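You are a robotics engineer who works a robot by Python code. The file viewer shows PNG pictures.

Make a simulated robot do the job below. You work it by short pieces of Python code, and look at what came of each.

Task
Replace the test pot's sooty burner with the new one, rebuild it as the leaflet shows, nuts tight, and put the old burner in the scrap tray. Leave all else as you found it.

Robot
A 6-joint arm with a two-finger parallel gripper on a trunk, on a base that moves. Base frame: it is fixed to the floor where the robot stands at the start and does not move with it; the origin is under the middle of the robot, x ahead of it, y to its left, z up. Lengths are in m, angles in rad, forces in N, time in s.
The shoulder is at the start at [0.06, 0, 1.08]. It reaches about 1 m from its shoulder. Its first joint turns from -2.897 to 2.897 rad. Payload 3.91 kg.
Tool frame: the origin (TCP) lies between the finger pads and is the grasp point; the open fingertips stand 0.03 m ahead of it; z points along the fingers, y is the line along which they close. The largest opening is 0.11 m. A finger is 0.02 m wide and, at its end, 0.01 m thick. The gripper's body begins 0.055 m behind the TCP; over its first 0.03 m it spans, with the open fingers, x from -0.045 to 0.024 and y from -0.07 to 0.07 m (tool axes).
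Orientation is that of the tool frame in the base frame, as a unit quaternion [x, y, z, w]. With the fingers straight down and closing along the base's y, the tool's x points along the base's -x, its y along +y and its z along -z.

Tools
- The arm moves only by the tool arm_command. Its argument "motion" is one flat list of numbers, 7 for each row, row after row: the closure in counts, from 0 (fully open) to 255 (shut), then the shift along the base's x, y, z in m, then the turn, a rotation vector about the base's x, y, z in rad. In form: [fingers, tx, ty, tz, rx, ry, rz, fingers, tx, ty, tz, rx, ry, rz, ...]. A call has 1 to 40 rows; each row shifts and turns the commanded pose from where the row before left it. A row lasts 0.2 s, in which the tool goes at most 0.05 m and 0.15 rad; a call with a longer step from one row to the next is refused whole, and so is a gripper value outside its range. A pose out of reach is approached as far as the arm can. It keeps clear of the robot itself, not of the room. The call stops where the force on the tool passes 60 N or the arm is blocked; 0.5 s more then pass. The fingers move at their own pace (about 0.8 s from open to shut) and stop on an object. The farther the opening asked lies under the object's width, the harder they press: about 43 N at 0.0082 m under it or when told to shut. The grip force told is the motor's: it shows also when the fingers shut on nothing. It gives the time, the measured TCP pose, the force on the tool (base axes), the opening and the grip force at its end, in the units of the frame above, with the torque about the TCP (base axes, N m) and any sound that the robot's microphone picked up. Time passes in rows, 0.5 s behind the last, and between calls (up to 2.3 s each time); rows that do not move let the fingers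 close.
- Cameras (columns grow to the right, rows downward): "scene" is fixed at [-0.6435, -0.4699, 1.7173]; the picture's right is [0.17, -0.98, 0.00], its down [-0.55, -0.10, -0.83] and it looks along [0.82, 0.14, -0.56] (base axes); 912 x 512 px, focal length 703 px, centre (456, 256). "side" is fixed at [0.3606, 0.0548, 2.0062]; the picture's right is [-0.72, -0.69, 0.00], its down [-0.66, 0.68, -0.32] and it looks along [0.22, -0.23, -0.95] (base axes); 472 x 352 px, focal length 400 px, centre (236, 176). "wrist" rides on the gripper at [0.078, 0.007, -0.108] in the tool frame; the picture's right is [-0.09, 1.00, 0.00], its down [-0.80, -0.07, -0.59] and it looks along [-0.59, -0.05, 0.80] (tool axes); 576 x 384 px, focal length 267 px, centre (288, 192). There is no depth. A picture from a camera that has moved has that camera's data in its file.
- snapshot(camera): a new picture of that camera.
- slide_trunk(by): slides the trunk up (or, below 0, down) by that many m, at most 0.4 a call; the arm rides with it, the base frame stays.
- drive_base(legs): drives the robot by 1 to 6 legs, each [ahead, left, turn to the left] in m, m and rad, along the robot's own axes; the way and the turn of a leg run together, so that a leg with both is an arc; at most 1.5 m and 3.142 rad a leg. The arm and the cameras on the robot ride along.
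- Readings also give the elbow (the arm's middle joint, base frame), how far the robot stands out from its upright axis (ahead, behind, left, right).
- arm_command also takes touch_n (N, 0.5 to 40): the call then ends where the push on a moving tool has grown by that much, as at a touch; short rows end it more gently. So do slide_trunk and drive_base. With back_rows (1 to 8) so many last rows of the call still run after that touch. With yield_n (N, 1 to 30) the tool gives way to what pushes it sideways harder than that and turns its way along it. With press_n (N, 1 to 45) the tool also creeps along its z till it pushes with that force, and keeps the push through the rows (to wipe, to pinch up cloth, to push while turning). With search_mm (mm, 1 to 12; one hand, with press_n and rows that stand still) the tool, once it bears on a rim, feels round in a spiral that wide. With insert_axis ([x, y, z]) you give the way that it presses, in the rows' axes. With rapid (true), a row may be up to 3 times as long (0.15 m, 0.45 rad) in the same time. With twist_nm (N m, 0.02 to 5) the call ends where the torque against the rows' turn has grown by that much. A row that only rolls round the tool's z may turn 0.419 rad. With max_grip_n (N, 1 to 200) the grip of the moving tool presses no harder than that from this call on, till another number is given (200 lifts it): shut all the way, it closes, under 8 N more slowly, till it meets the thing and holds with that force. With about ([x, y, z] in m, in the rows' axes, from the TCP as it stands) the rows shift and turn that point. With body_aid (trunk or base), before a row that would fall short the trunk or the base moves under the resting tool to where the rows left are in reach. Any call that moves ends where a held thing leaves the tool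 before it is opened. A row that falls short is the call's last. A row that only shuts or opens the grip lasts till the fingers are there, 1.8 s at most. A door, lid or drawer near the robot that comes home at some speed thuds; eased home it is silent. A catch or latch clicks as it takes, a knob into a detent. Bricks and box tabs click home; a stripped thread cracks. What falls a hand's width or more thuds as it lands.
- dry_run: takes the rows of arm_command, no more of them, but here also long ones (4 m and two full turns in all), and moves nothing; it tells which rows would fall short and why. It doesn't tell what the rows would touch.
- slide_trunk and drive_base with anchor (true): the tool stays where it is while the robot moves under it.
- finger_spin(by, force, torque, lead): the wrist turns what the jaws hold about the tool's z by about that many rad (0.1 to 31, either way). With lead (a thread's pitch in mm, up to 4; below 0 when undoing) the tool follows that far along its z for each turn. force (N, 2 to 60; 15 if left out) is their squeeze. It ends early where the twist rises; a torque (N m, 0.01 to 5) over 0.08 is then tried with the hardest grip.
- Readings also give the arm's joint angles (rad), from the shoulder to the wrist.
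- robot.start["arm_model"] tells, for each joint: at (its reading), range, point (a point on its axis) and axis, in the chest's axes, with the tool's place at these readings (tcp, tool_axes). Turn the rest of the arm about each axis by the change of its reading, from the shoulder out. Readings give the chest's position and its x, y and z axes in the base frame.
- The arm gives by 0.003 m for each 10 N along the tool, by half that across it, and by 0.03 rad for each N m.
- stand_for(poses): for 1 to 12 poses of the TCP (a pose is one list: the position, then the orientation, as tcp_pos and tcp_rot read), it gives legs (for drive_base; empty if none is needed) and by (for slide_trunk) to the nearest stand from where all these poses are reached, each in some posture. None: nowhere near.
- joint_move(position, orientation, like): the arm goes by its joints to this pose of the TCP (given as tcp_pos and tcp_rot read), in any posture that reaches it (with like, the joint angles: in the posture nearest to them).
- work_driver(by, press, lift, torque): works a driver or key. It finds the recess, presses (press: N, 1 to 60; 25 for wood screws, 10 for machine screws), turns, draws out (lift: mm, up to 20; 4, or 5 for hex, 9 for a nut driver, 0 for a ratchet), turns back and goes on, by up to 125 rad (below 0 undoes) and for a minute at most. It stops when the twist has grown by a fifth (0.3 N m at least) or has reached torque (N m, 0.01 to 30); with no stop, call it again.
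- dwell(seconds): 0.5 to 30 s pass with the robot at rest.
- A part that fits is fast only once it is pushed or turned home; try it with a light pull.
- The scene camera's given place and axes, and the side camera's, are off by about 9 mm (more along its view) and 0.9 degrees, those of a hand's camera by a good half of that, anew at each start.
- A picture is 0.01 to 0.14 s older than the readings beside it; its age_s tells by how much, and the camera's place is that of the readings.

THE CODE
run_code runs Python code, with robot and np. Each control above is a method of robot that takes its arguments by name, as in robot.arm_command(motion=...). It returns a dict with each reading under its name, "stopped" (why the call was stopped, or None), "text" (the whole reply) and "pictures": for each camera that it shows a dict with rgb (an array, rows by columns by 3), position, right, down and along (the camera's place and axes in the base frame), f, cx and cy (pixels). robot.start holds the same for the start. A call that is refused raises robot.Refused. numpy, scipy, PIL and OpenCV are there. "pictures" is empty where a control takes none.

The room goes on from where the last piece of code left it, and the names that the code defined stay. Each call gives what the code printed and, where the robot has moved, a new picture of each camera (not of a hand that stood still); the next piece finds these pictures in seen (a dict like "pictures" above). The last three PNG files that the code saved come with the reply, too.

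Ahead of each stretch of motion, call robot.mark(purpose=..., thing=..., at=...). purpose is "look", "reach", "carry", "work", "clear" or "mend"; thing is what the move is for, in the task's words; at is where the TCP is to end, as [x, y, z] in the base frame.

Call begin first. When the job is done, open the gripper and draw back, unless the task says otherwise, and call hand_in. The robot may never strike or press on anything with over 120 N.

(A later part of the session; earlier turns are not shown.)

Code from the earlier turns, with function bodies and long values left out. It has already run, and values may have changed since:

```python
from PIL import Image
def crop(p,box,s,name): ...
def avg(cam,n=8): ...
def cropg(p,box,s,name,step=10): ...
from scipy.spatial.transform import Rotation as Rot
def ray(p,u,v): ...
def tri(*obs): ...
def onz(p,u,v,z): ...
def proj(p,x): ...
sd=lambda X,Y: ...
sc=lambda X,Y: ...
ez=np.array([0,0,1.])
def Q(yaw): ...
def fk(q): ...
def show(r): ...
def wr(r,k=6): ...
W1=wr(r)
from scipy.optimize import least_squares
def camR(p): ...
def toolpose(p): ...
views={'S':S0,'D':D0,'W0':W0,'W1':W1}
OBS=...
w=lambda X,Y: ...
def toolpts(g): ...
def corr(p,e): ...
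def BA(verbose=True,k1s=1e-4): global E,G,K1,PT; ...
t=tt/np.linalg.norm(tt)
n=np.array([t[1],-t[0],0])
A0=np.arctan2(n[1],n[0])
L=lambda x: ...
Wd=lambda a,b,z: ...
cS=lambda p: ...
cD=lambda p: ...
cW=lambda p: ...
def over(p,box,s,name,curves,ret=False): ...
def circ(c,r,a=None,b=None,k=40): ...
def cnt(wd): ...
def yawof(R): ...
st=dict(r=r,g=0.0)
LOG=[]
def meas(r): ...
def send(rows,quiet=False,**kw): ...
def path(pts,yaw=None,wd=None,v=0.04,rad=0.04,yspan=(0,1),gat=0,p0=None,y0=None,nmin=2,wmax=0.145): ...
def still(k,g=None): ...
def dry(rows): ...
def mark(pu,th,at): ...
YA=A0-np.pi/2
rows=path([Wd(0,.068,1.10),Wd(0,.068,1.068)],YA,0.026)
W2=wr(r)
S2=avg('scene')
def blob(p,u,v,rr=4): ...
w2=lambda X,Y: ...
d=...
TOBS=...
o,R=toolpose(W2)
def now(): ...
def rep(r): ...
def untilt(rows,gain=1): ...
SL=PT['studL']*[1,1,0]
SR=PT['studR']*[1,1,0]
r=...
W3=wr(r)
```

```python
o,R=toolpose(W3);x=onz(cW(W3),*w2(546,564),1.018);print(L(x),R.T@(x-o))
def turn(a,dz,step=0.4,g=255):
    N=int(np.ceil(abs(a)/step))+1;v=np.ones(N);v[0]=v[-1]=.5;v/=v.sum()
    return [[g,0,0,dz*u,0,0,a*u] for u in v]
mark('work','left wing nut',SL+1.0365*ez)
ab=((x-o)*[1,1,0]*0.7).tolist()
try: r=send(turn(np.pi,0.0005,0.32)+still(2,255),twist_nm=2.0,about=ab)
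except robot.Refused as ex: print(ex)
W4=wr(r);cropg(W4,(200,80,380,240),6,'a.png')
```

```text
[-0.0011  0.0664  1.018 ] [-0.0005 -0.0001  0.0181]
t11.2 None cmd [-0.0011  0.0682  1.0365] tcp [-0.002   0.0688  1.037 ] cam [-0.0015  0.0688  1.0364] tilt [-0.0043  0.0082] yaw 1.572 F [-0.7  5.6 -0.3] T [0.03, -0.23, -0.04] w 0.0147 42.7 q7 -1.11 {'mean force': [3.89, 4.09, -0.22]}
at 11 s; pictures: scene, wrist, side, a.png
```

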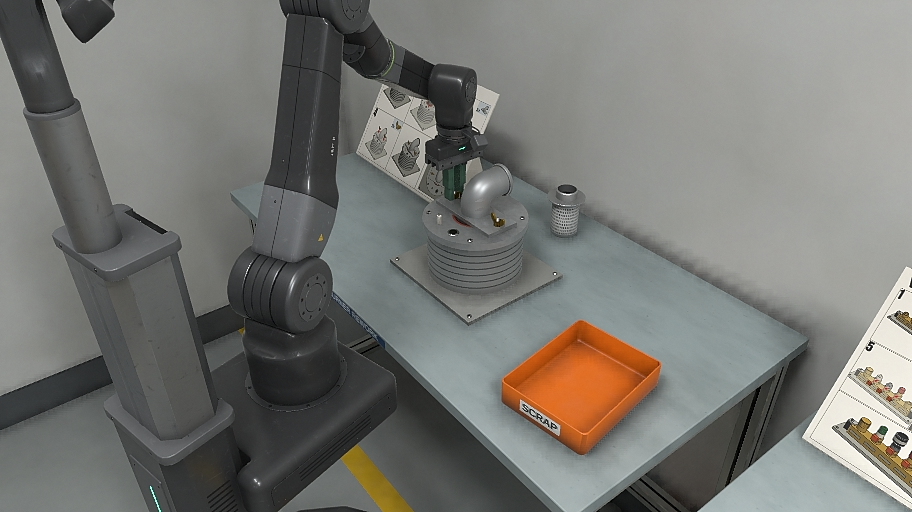

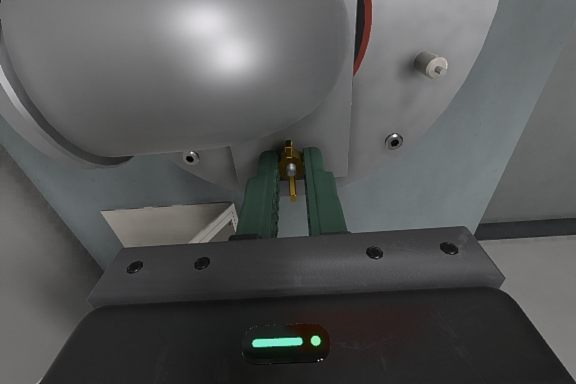

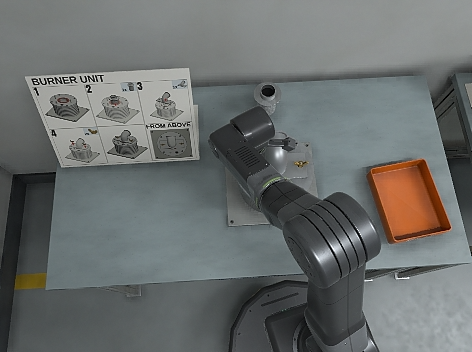

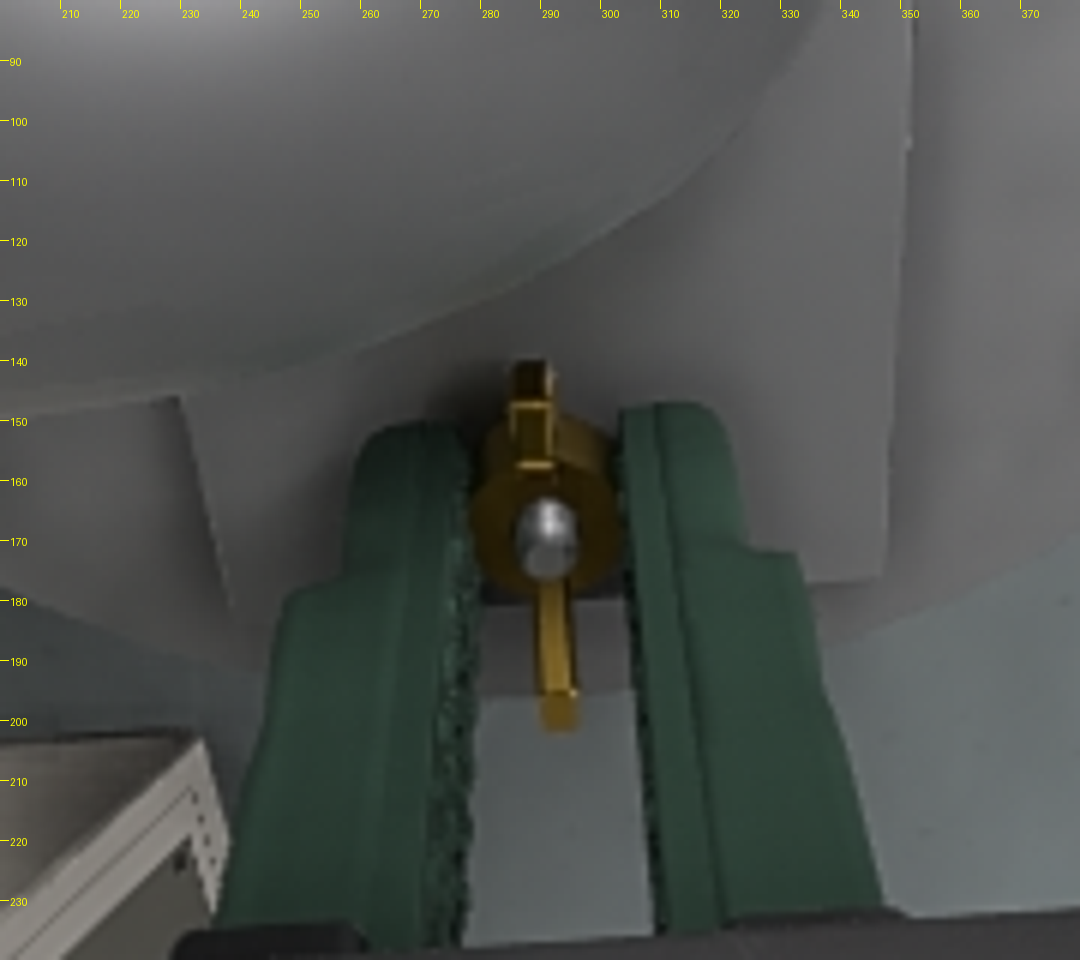

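```python
GO=cnt(0.025)
def back(a,dp,lift=0.024):
    s=np.sign(a);rows=still(1,GO)+[[GO,0,0,lift*.6,0,0,0],[GO,0,0,lift*.4,0,0,.14*s]]
    rest=a-.28*s;N=int(np.ceil(abs(rest)/.415));rows+=[[GO,0,0,0,0,0,rest/N]]*N
    d=np.array(dp)-lift*ez
    rows+=[[GO,d[0],d[1],d[2]*.35,0,0,.14*s],[GO,0,0,d[2]*.5,0,0,0],[GO,0,0,d[2]*.15,0,0,0]]
    return rows+still(1,255)
st['p']=st['p']+2*np.array(ab)
SLc=SL+0.0002*t
kL=1;ims=[]
def undo(Sc,k,th):
    z=1.036+0.0005*k
    mark('work',th,Sc+(z+.0015)*ez)
    r=send(back(-np.pi,Sc+z*ez-st['p'])+turn(np.pi,0.0015)+still(2,255))
    ims.append(now()[2]);return r
def strip(ps,name,box=(250,125,330,215),s=4):
    ps=ps[-8:];w_,h_=(box[2]-box[0])*s,(box[3]-box[1])*s;im=Image.new('RGB',(w_*min(4,len(ps)),h_*((len(ps)+3)//4)))
    for i,p in enumerate(ps): im.paste(Image.fromarray(p['rgb']).crop(box).resize((w_,h_),Image.BICUBIC),(w_*(i%4),h_*(i//4)))
    im.save(name)
ims=[W4]
r=undo(SLc,kL,'left wing nut');kL+=1
strip(ims,'a.png')
```

```text
t18.1 None cmd [-0.0011  0.0684  1.038 ] tcp [-0.002   0.0682  1.0373] cam [-0.0014  0.0682  1.0366] tilt [-0.0059  0.0072] yaw 1.572 F [0.5 2.5 0.2] T [-0.04, -0.04, 0.0] w 0.0147 42.8 q7 -1.108 {'mean force': [2.31, 1.44, -0.45]}
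at 18 s; pictures: scene, wrist, side, a.png
```

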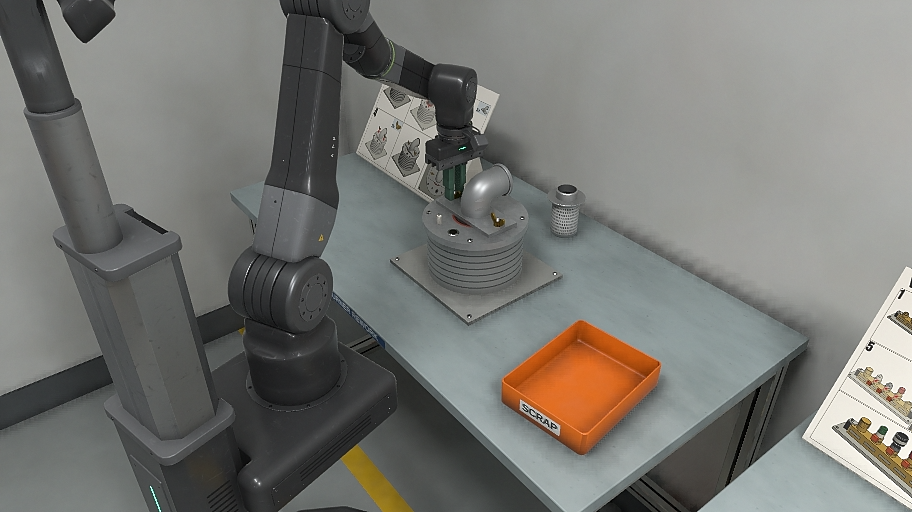

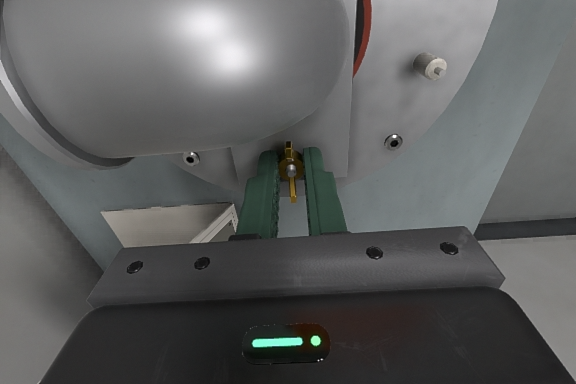

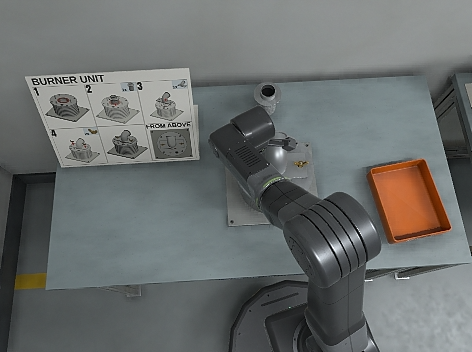

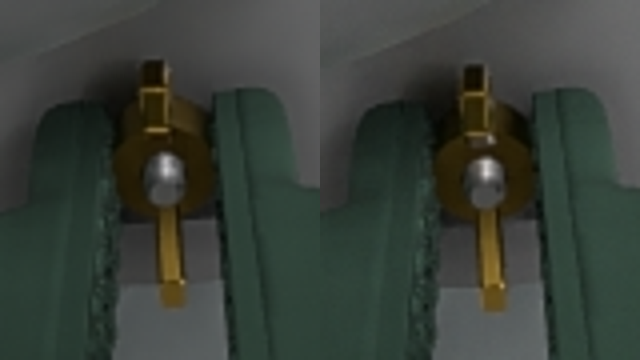

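```python
def undo(Sc,k,th,pull=0.0028):
    z=1.036+0.0005*k
    mark('work',th,Sc+(z+.0005)*ez)
    tr=turn(np.pi,0.0008);tr[-1][3]+=pull/2;tr[-2][3]+=pull/2
    try: r=send(back(-np.pi,Sc+z*ez-st['p'])+tr+still(2,255))
    except robot.Refused as ex:
        print(ex);r=send(back(-np.pi,Sc+z*ez-st['p'])+turn(np.pi-.14,0.0008,.43)+[[255,0,0,pull,0,0,.14]]+still(2,255))
    ims.append(now()[2]);return r
r=undo(SLc,kL,'left wing nut');kL+=1
if r['ft_force'][2]<-2.5: r=undo(SLc,kL,'left wing nut');kL+=1
strip(ims,'a.png')
```

```text
t24.4 None cmd [-0.0011  0.0684  1.0406] tcp [-0.0016  0.0689  1.0373] cam [-0.001   0.0696  1.0363] tilt [-0.0043  0.0052] yaw 1.578 F [-1.7  3.8 -7.2] T [0.0, -0.05, -0.06] w 0.0147 42.6 q7 -1.112 {'mean force': [1.26, 4.0, -7.74]}
t31.5 None cmd [-0.0011  0.0684  1.0411] tcp [-0.0013  0.07    1.0372] cam [-0.0006  0.0712  1.0381] tilt [-0.0054  0.0088] yaw 1.575 F [-1.5  6.4 -7.3] T [0.06, -0.18, -0.04] w 0.0147 43.1 q7 -1.114 {'mean force': [3.91, 6.73, -7.04]}
at 32 s; pictures: scene, wrist, side, a.png
```

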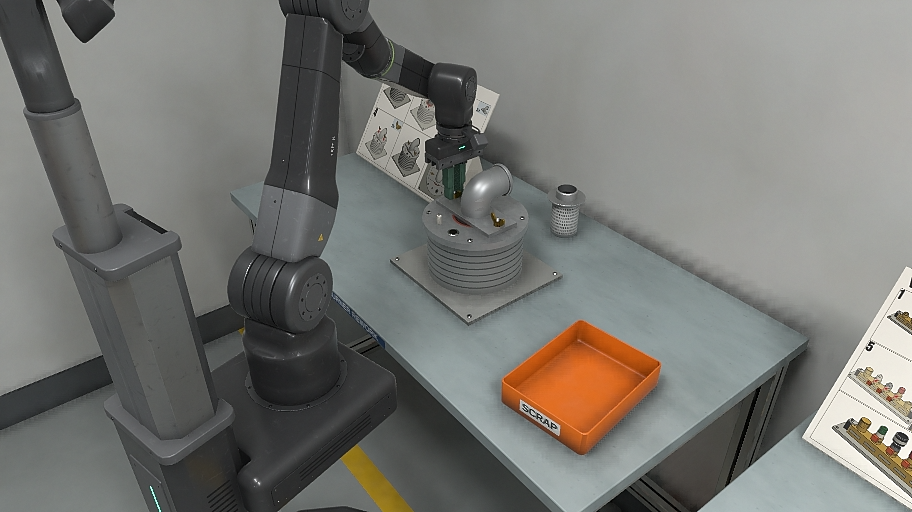

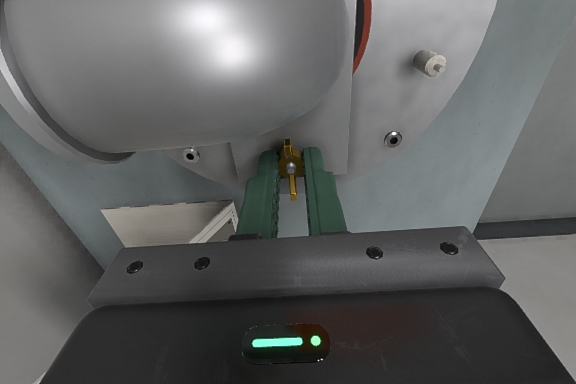

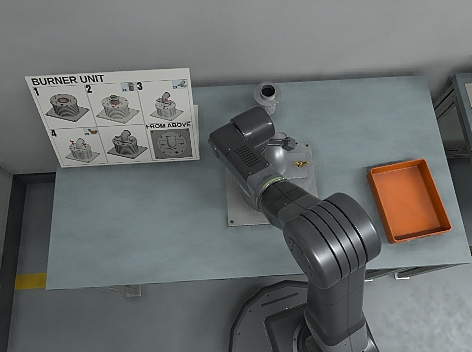

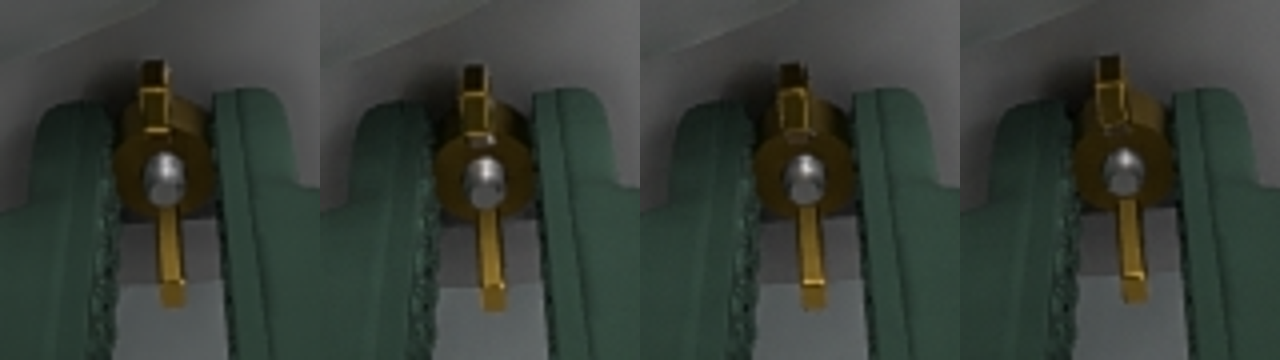

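```python
for p,(X,Y) in zip(ims,[(165,191),(486-320,193),(804-640,190),(1124-960,182)]):
    x=onz(cW(p),250+X/4,125+Y/4,1.018);o,R=toolpose(p);print(L(x),R.T@(x-o))
SLc=SL+0.0009*t-0.0002*n
for i in range(4):
    if r['ft_force'][2]>-2.5 or r['stopped']: break
    r=undo(SLc,kL,'left wing nut');kL+=1
strip(ims,'a.png');print(kL)
```

```text
[-0.0016  0.0688  1.018 ] [0.0001 0.0001 0.0184]
[-0.0017  0.0687  1.018 ] [-0.0004  0.0002  0.0186]
[-0.001   0.0693  1.018 ] [ 0.0004 -0.      0.0183]
[-0.0007  0.0707  1.018 ] [ 0.0007 -0.      0.0201]
t38.8 None cmd [-0.0013  0.0691  1.0416] tcp [-0.0011  0.0682  1.0373] cam [0.0001 0.0687 1.0385] tilt [-0.0034 -0.0021] yaw 1.576 F [ 3.4 -3.9 -6.6] T [-0.15, 0.13, -0.03] w 0.0147 43.3 q7 -1.1 {'mean force': [-2.02, -3.12, -5.69]}
t46.0 None cmd [-0.0013  0.0691  1.0421] tcp [-0.0007  0.0689  1.0387] cam [-0.0007  0.0686  1.0393] tilt [-0.0069 -0.0011] yaw 1.572 F [-2.4  1.1 -9.4] T [-0.03, -0.09, 0.0] w 0.0147 43.2 q7 -1.101 {'mean force': [-0.72, 2.08, -8.18]}
t53.1 None cmd [-0.0013  0.0691  1.0426] tcp [-0.0007  0.0685  1.0391] cam [-0.0007  0.0682  1.0397] tilt [-0.0038 -0.0008] yaw 1.575 F [-0.6  0.8 -9.8] T [-0.03, -0.08, -0.02] w 0.0147 42.7 q7 -1.103 {'mean force': [-1.4, 1.82, -8.76]}
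t60.3 None cmd [-0.0013  0.0691  1.0431] tcp [-0.0012  0.0691  1.0392] cam [-0.0006  0.0687  1.0399] tilt [-0.002  0.003] yaw 1.578 F [ -1.7   1.1 -10.2] T [0.01, -0.09, 0.01] w 0.0147 42.5 q7 -1.108 {'mean force': [-0.66, 1.77, -8.76]}
8
at 60 s; pictures: scene, wrist, side, a.png
```

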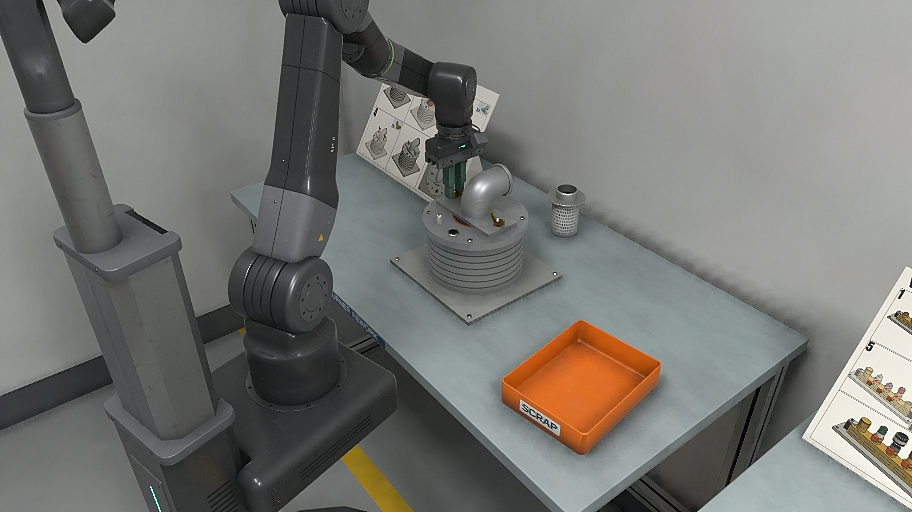

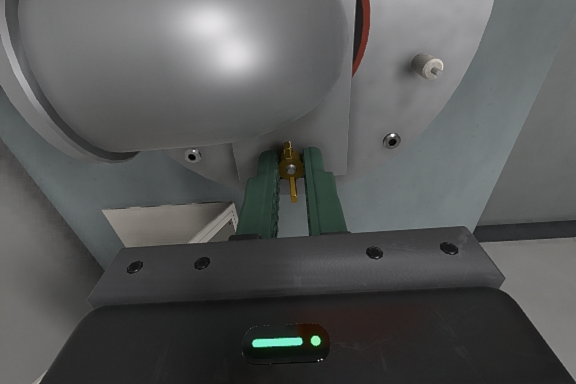

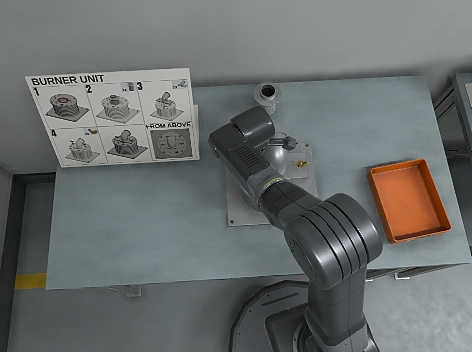

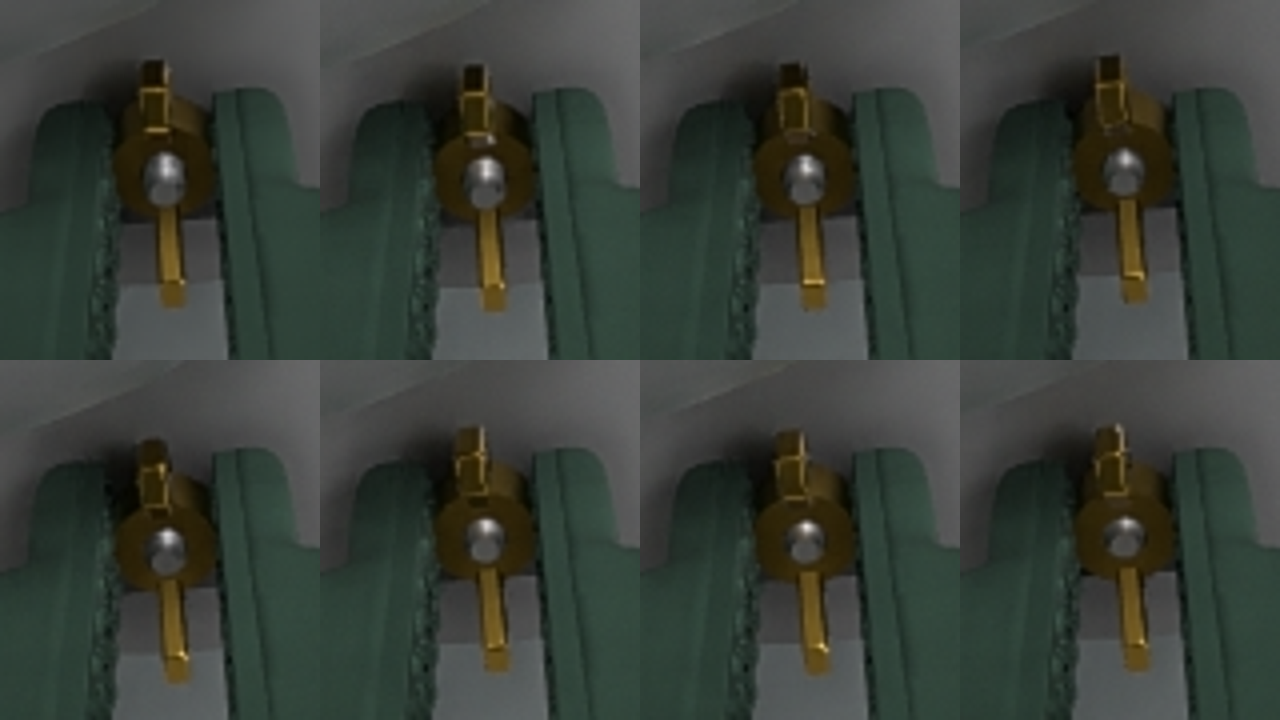

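```python
for i in range(6):
    if r['ft_force'][2]>-2.5 or r['stopped']: break
    r=undo(SLc,kL,'left wing nut',0.0024);kL+=1
strip(ims,'a.png');print(kL)
```

```text
t67.5 None cmd [-0.0013  0.0691  1.0432] tcp [-0.0005  0.068   1.0435] cam [-0.0006  0.0671  1.0425] tilt [-0.0061  0.0027] yaw 1.578 F [-0.6  1.4 -1.5] T [0.01, -0.01, -0.02] w 0.0147 43.4 q7 -1.112 {'mean force': [0.84, 0.71, -0.57]}
9
at 68 s; pictures: scene, wrist, side, a.png
```

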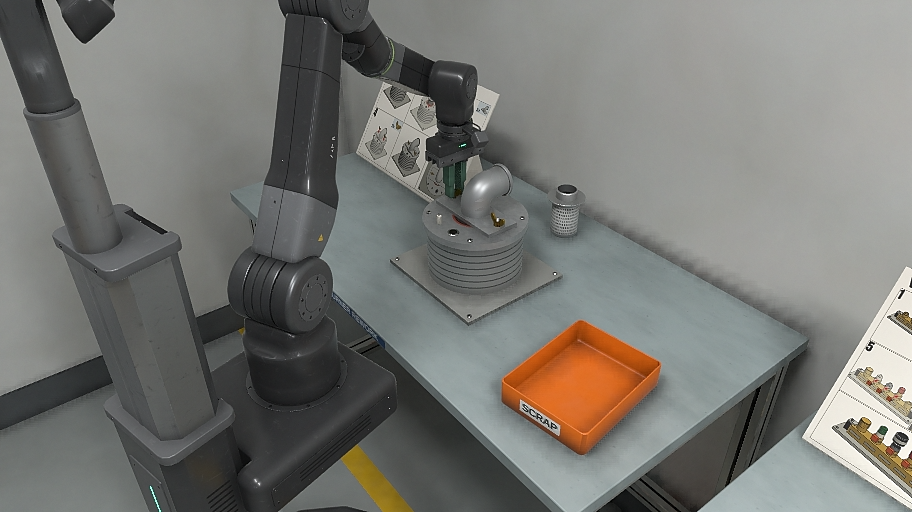

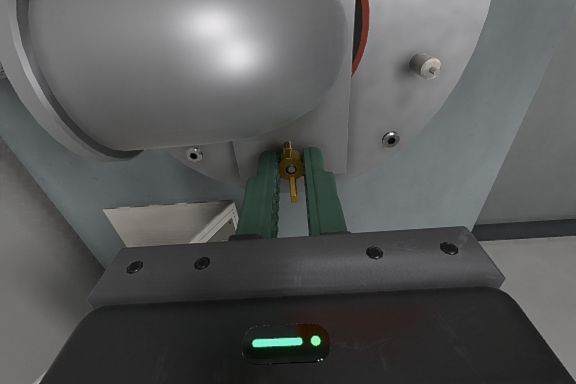

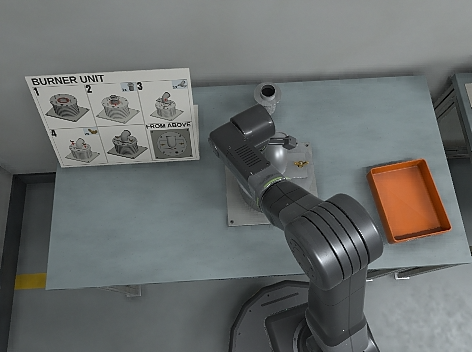

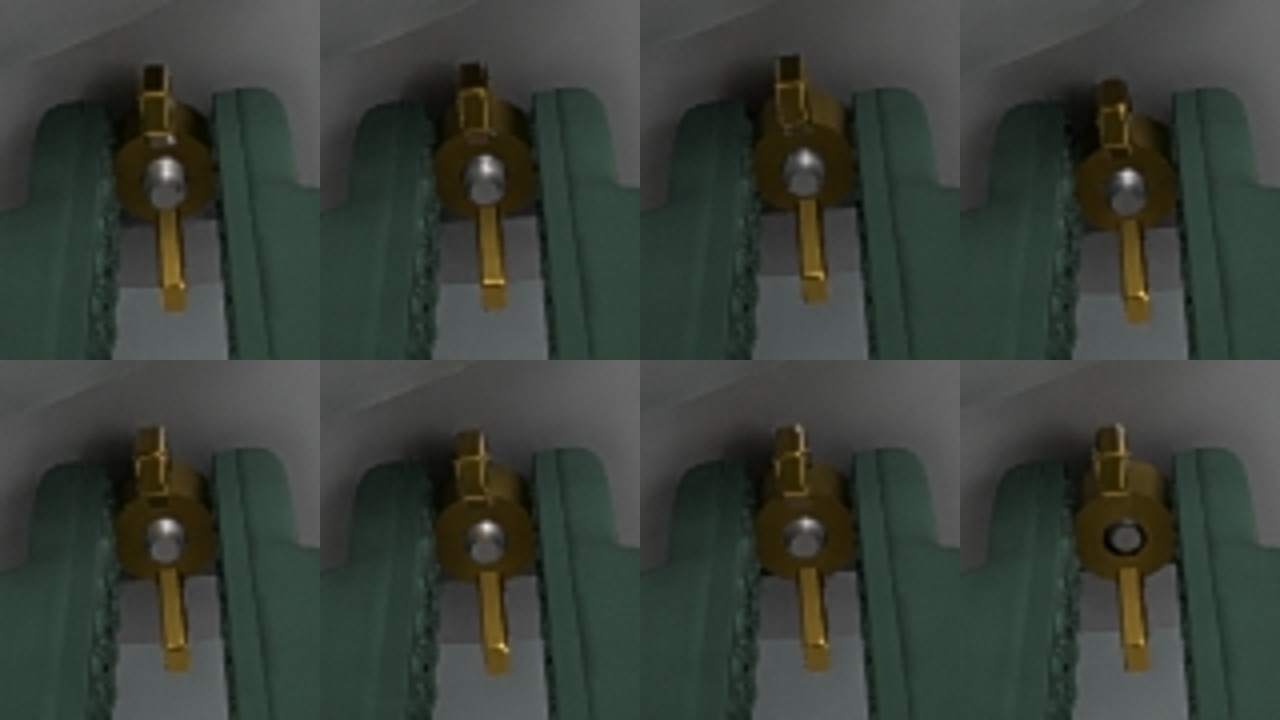

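```python
NL=Wd(-.14,.20,0)
mark('carry','left wing nut',NL+.893*ez)
r=send(path([st['p']+0.013*ez],v=0.005),touch_n=8)
if not r['stopped']:
    rows=path([SLc+1.09*ez,NL+1.08*ez,NL+.905*ez],A0,rad=0.06,yspan=(0.05,.8))
    r=send(untilt(rows));WN=wr(r)
    r=send(path([NL+.886*ez],v=0.002),touch_n=2.5)
    WN2=wr(r);strip([WN,WN2],'a.png',s=6)
```

```text
t68.6 None cmd [-0.0013  0.0691  1.0562] tcp [-0.0008  0.0675  1.0557] cam [-0.0011  0.068   1.0554] tilt [-0.0061  0.0027] yaw 1.575 F [ 0.2 -0.2 -0.5] T [-0.05, -0.04, -0.01] w 0.0147 43.4 q7 -1.108 {}
t72.6 None cmd [-0.14   0.2    0.905] tcp [-0.1402  0.2002  0.9032] cam [-0.1385  0.1995  0.9032] tilt [ 0.0063 -0.0012] yaw 0.001 F [0.6 0.3 0.4] T [0.03, 0.0, -0.02] w 0.0147 43.1 q7 0.904 {}
t75.1 stopped in row 10: the force on the tool changed by as much as was asked; the commanded pose now lies on the row's line, as far along as the tool got cmd [-0.1395  0.1994  0.8906] tcp [-0.1395  0.1994  0.8906] cam [-0.1406  0.2001  0.892 ] tilt [ 0.0069 -0.0011] yaw 0.001 F [0. 1. 0.] T [0.03, 0.0, -0.01] w 0.0147 42.9 q7 0.908 {'stopped in row 10': "the force on the tool changed by as much as was asked; the commanded pose now lies on the row's line, as far along as the tool got"}
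at 75 s; pictures: scene, wrist, side, a.png
```

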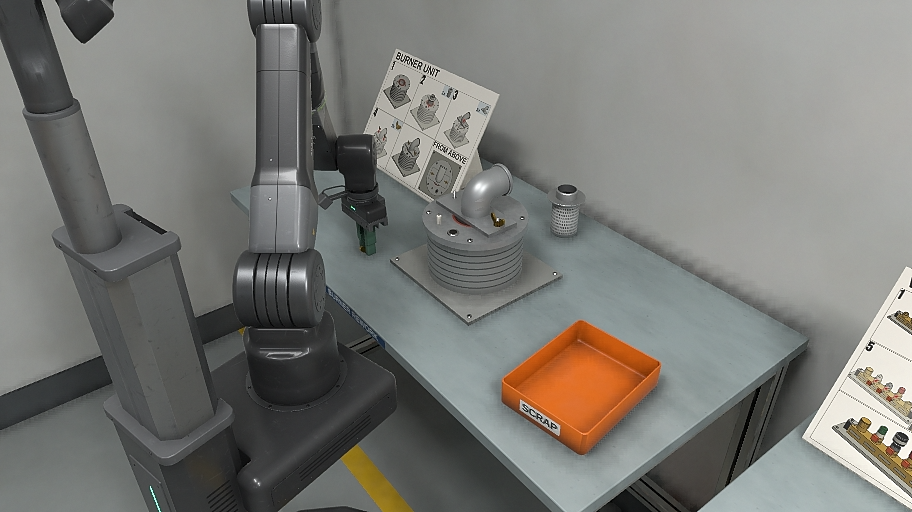

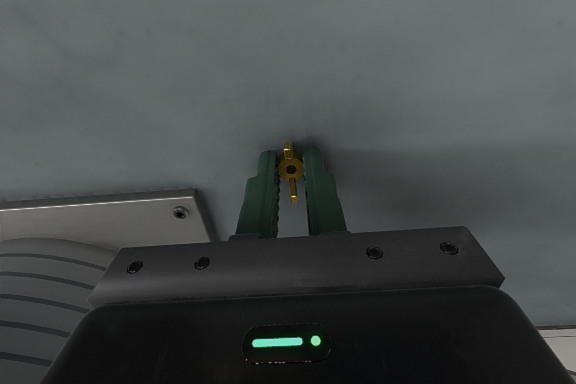

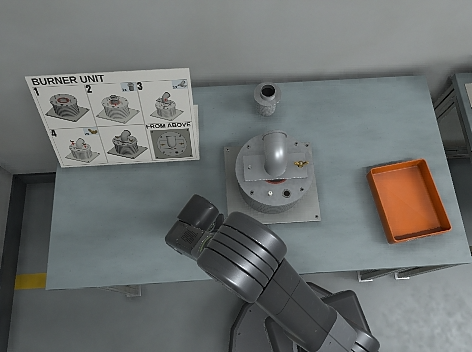

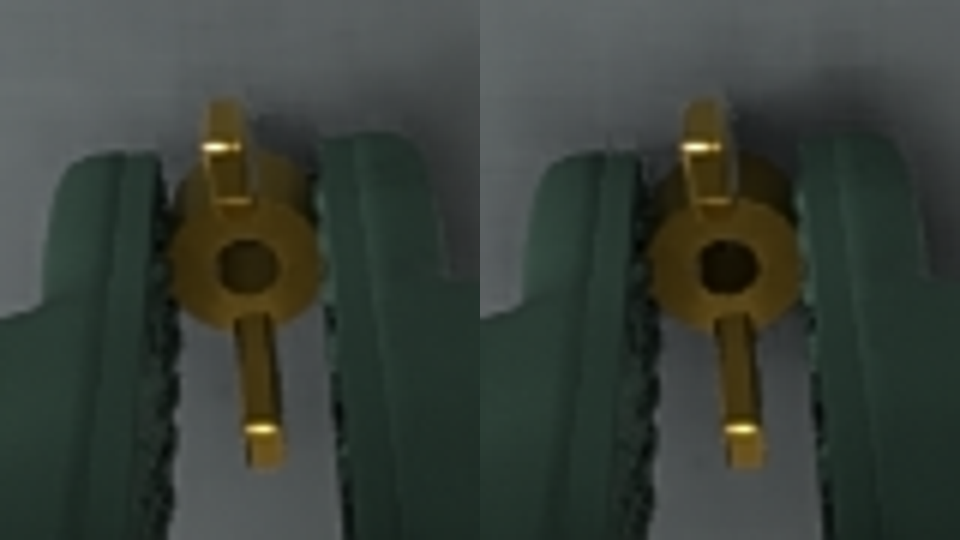

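```python
def here():
    o,R,_=now();return (o+np.array(st['r']['tcp_pos']))/2
NLp=here();st['p']=NL+NLp[2]*ez;st['yaw']=A0
mark('clear','left wing nut',NL+.94*ez)
r=send(still(1,GO),quiet=True);WNo=now()[2]
mark('reach','right wing nut',SR+1.036*ez)
r=send(path([NL+1.12*ez,SR+1.15*ez,SR+1.062*ez],YA,rad=0.06,yspan=(0.12,.85)))
W5=wr(r);cropg(W5,(200,80,380,240),6,'a.png');strip([WN2,WNo],'b.png')
print(proj(cW(W5),PT['studR']))
```

```text
t79.8 None cmd [-0.0006 -0.0673  1.062 ] tcp [ 0.0007 -0.0692  1.0604] cam [-0.0001 -0.069   1.0624] tilt [-0.0026 -0.002 ] yaw -1.570 F [-0.4 -0.8 -0.2] T [0.02, -0.02, 0.01] w 0.0248 0.0 q7 1.766 {}
[289.9553 149.6548]
at 80 s; pictures: scene, wrist, side, a.png, b.png
```

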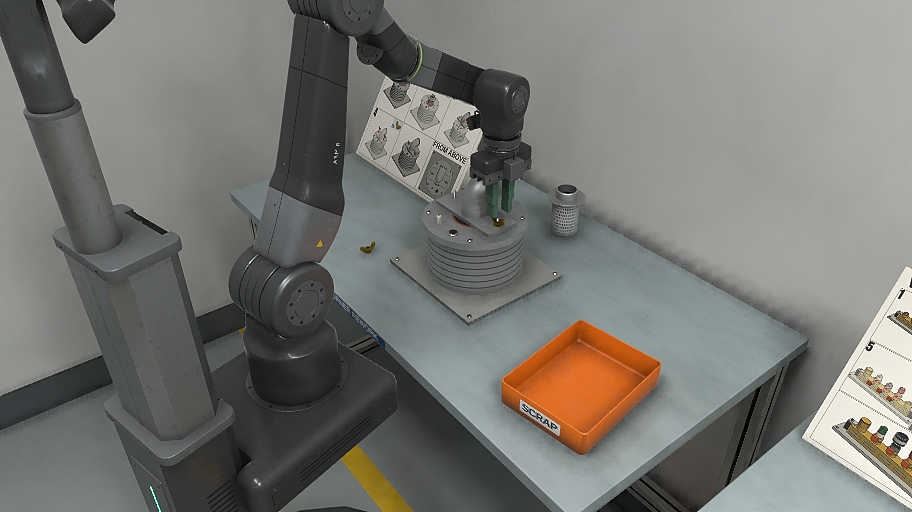

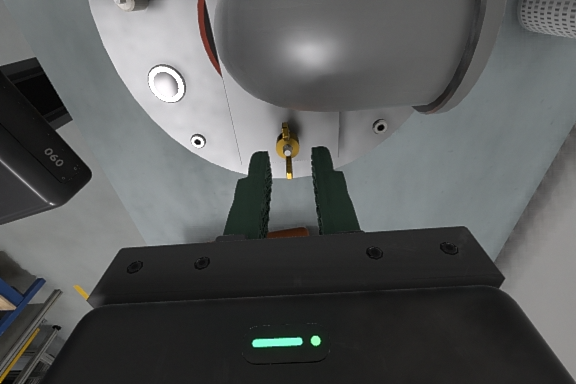

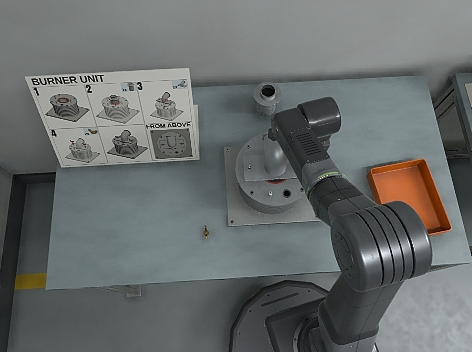

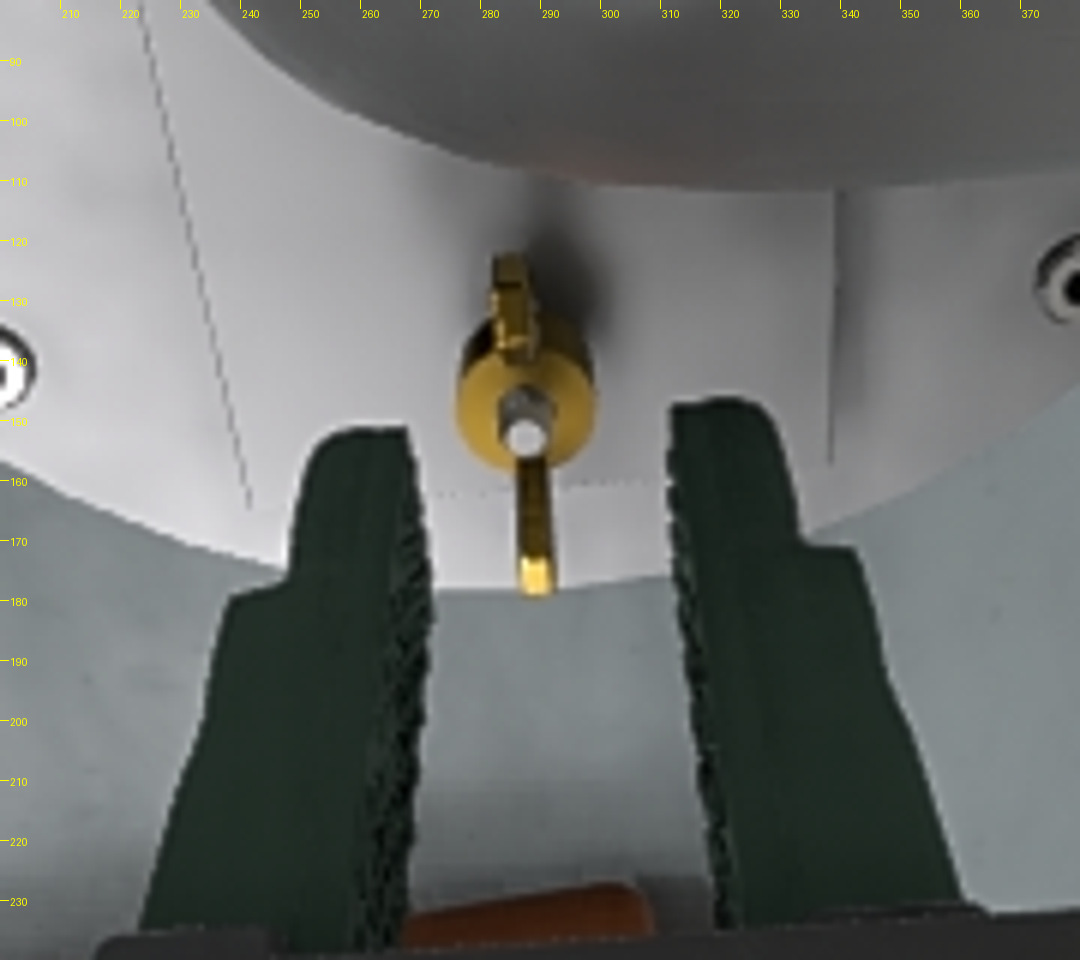

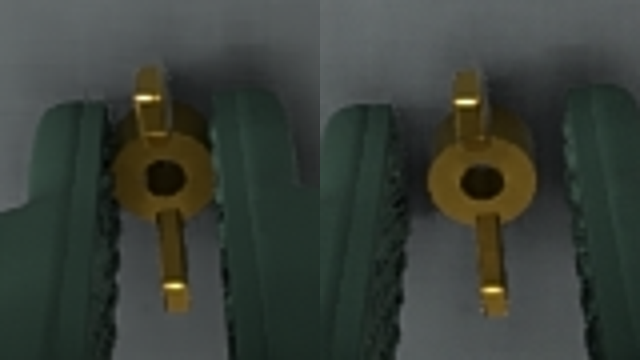

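```python
def pnp(p,obs,sp=.002,sr=.002):
    c=cW(p);o,R=toolpose(p)
    def cam(x):
        dR=Rot.from_rotvec(x[3:]).as_matrix();q=dict(c);q['position']=o+x[:3]+dR@(c['position']-o)
        for k in('right','down','along'): q[k]=dR@c[k]
        return q
    def res(x):
        q=cam(x);return np.concatenate([(proj(q,PT[k])-uv)/.4 for k,uv in obs.items()]+[x[:3]/sp,x[3:]/sr])
    s=least_squares(res,np.zeros(6),x_scale=.001);print('pnp',s.x,np.round(s.fun[:-6]*.4,1))
    return o+s.x[:3],cam(s.x)
o5,c5=pnp(W5,dict(studR=w2(525,438),lFR=blob(W5,198.3,142),lBR=blob(W5,380.5,127.5)))
o,R=toolpose(W5);x=onz(cW(W5),*w2(525,438),1.018);print(L(o5),L(x)-L(o),L(onz(c5,*w2(525,438),1.018))-L(o5))
dx=((onz(c5,*w2(525,438),1.018)-o5)+(x-o))/2*[1,1,0]
SRc=st['p']*[1,1,0]+dx;print(L(SRc))
r=send(untilt(path([SRc+1.0365*ez],v=0.012)),touch_n=6)
if not r['stopped']: r=send(still(1,255))
W6=wr(r);strip([W3,W6],'a.png',s=6)
```

```text
pnp [ 0.0016 -0.0007 -0.0022 -0.0002  0.0006  0.0005] [ 0.1 -0.8 -0.   0.5 -0.   0.3]
[ 0.0015 -0.0684  1.0601] [-0.0024 -0.0007 -0.0444] [-0.0023  0.0005 -0.0421]
[-0.0029 -0.0674  0.    ]
t81.2 None cmd [-0.0029 -0.0674  1.0365] tcp [-0.0014 -0.0693  1.0349] cam [-0.001  -0.0677  1.0347] tilt [-0.0045 -0.0023] yaw -1.570 F [ 0.1 -1.   0.4] T [0.0, -0.02, -0.02] w 0.0248 0.0 q7 1.77 {}
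t81.7 None cmd [-0.0029 -0.0674  1.0365] tcp [-0.0017 -0.069   1.0353] cam [-0.0027 -0.0684  1.0348] tilt [ 0.0049 -0.0072] yaw -1.570 F [ 1.4 -0.5  0.6] T [-0.06, -0.07, 0.0] w 0.0143 42.4 q7 1.777 {'mean force': [0.25, 0.0, -0.15]}
at 82 s; pictures: scene, wrist, side, a.png
```

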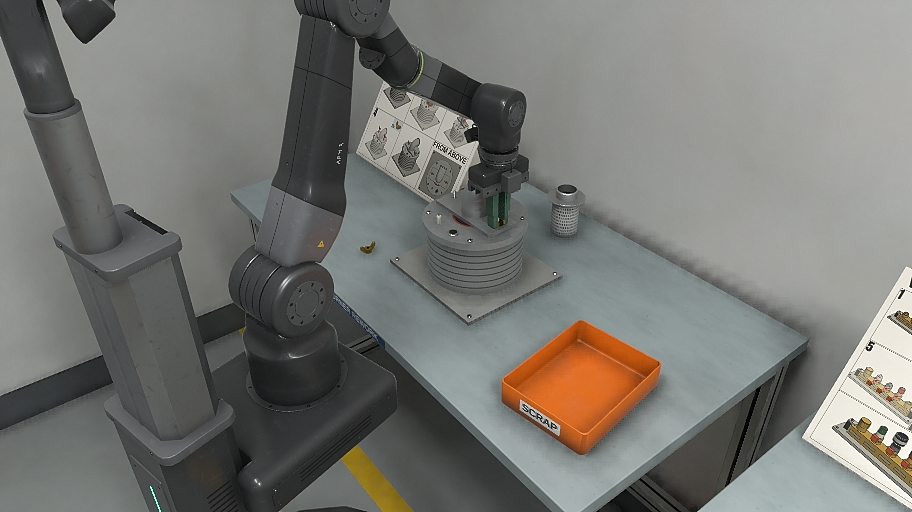

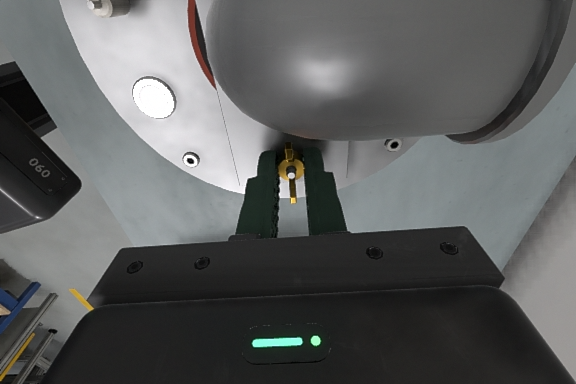

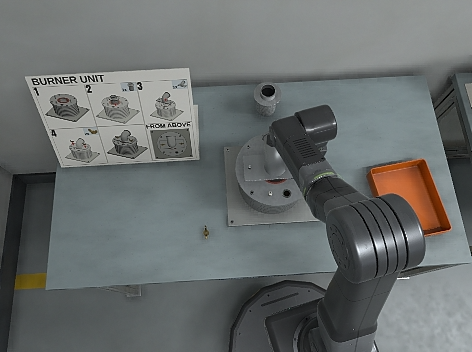

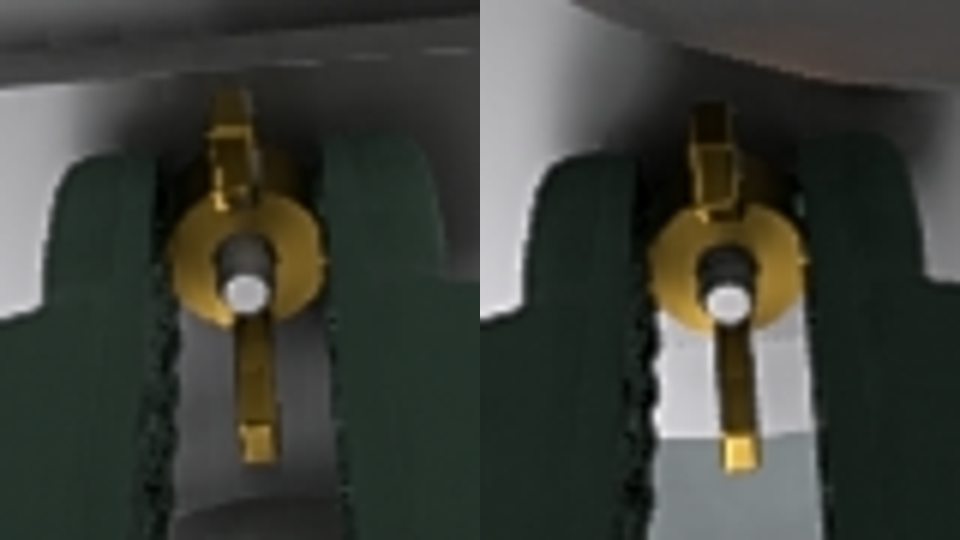

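```python
st['p'][2]-=0.001
mark('work','right wing nut',SRc+1.0365*ez)
r=send(turn(np.pi,0.0007,0.32),twist_nm=2.0);ims=[now()[2]];kR=1
def ok(r): return not r['stopped'] and np.hypot(*r['ft_force'][:2])<10 and abs(r['ft_force'][2])<15 and .0135<r['grip_width']<.016
while kR<4 and ok(r):
    r=undo(SRc,kR,'right wing nut',0);kR+=1
strip(ims,'a.png');print(kR)
```

```text
t84.3 None cmd [-0.0029 -0.0674  1.0362] tcp [-0.0013 -0.0678  1.0363] cam [-0.0016 -0.0672  1.0366] tilt [-0.0023  0.0066] yaw 1.576 F [ 3.9  3.  -0.3] T [-0.04, 0.02, -0.03] w 0.0143 43.1 q7 -1.389 {}
t91.3 None cmd [-0.0029 -0.0674  1.0373] tcp [-0.0019 -0.0667  1.0368] cam [-0.0009 -0.0663  1.0384] tilt [-0.0041  0.0127] yaw 1.575 F [ 2.6  6.5 -0.8] T [0.0, -0.07, -0.08] w 0.0143 42.8 q7 -1.389 {'mean force': [6.76, 2.57, -0.04]}
t98.2 None cmd [-0.0029 -0.0674  1.0378] tcp [-0.002  -0.0666  1.0391] cam [-0.002  -0.0648  1.0384] tilt [-0.0027  0.0068] yaw 1.578 F [0.8 7.7 0.6] T [0.24, -0.15, -0.02] w 0.0143 42.8 q7 -1.388 {'mean force': [5.88, 5.18, 0.12]}
t105.3 None cmd [-0.0029 -0.0674  1.0383] tcp [-0.0019 -0.0656  1.0404] cam [-0.0009 -0.0659  1.0387] tilt [-0.0003  0.0083] yaw 1.581 F [ 1.4  6.  -0.3] T [0.18, -0.15, -0.03] w 0.0143 43.0 q7 -1.393 {'mean force': [5.3, 4.15, 0.27]}
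4
at 105 s; pictures: scene, wrist, side, a.png
```

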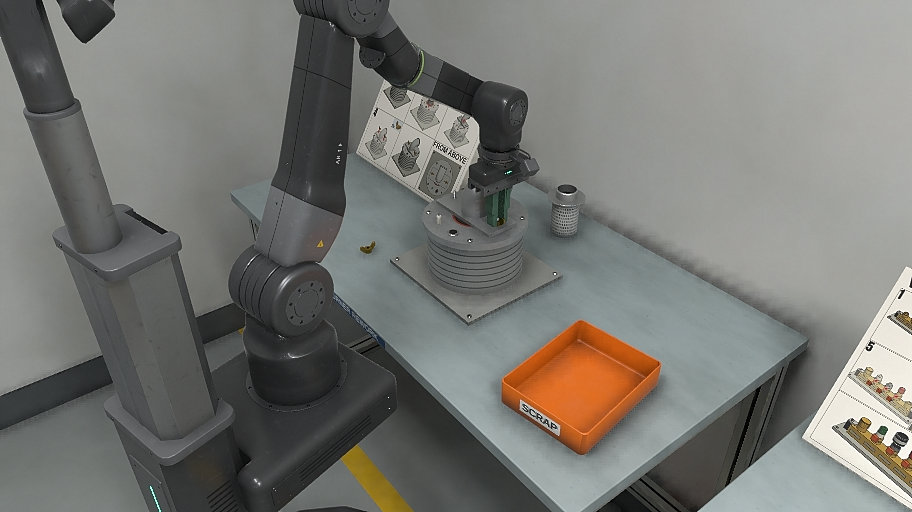

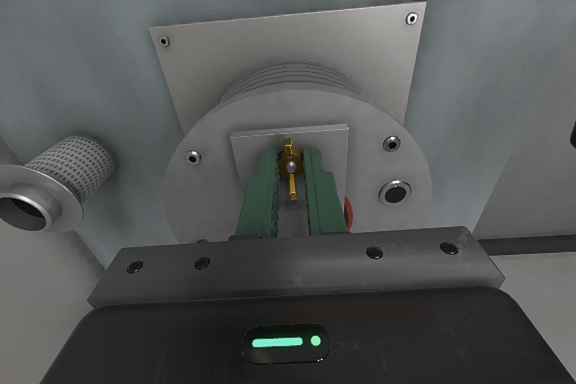

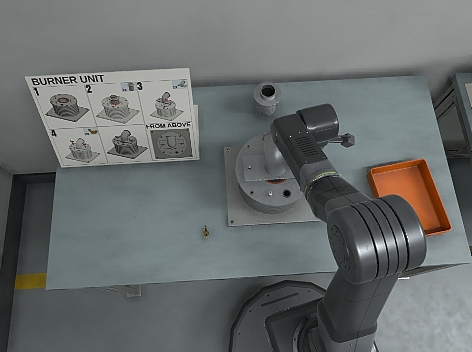

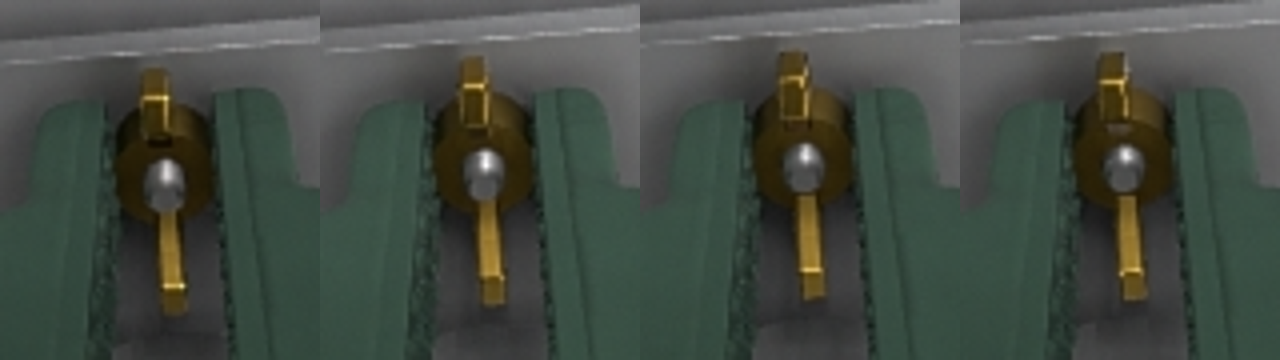

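```python
W7=wr(r)
SRc=SRc+0.0006*t+0.0005*n;st['p'][2]+=0.0007
while kR<12 and ok(r) and (kR<=7 or r['ft_force'][2]<-2.5):
    r=undo(SRc,kR,'right wing nut',0.0024 if kR>=7 else 0);kR+=1
strip(ims,'a.png');print(kR)
```

```text
t112.3 None cmd [-0.0024 -0.0668  1.0388] tcp [-0.0016 -0.0669  1.0387] cam [-0.0016 -0.0666  1.0386] tilt [-0.0048  0.004 ] yaw 1.581 F [-0.9  3.1 -0.3] T [-0.05, -0.06, -0.02] w 0.0143 42.9 q7 -1.388 {'mean force': [1.1, 2.02, 0.02]}
t118.7 None cmd [-0.0024 -0.0668  1.0393] tcp [-0.0014 -0.0684  1.0385] cam [-0.002  -0.0685  1.0408] tilt [-0.0042  0.0016] yaw 1.576 F [ 2.2 -0.  -0.7] T [-0.05, -0.06, -0.03] w 0.0143 43.1 q7 -1.386 {'mean force': [1.05, -0.12, 0.51]}
t124.9 None cmd [-0.0024 -0.0668  1.0398] tcp [-0.0019 -0.0676  1.0394] cam [-0.0013 -0.067   1.0398] tilt [-0.0046  0.0051] yaw 1.583 F [-1.7  2.1 -2.6] T [-0.06, -0.03, -0.03] w 0.0143 43.3 q7 -1.393 {'mean force': [0.18, 2.64, -2.85]}
t131.6 None cmd [-0.0024 -0.0668  1.0427] tcp [-0.002  -0.0668  1.041 ] cam [-0.0022 -0.0676  1.0417] tilt [-0.0049  0.0015] yaw 1.576 F [-2.   1.7 -9.4] T [-0.03, -0.06, -0.06] w 0.0143 42.9 q7 -1.382 {'mean force': [0.14, 2.55, -8.14]}
t138.3 None cmd [-0.0024 -0.0668  1.0432] tcp [-0.003  -0.0684  1.0455] cam [-0.0013 -0.0675  1.0449] tilt [-0.0011  0.0013] yaw 1.579 F [-0.1  0.6 -1.2] T [0.0, -0.01, -0.01] w 0.0143 42.7 q7 -1.384 {'mean force': [0.56, 0.6, -0.3]}
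9
at 138 s; pictures: scene, wrist, side, a.png
```

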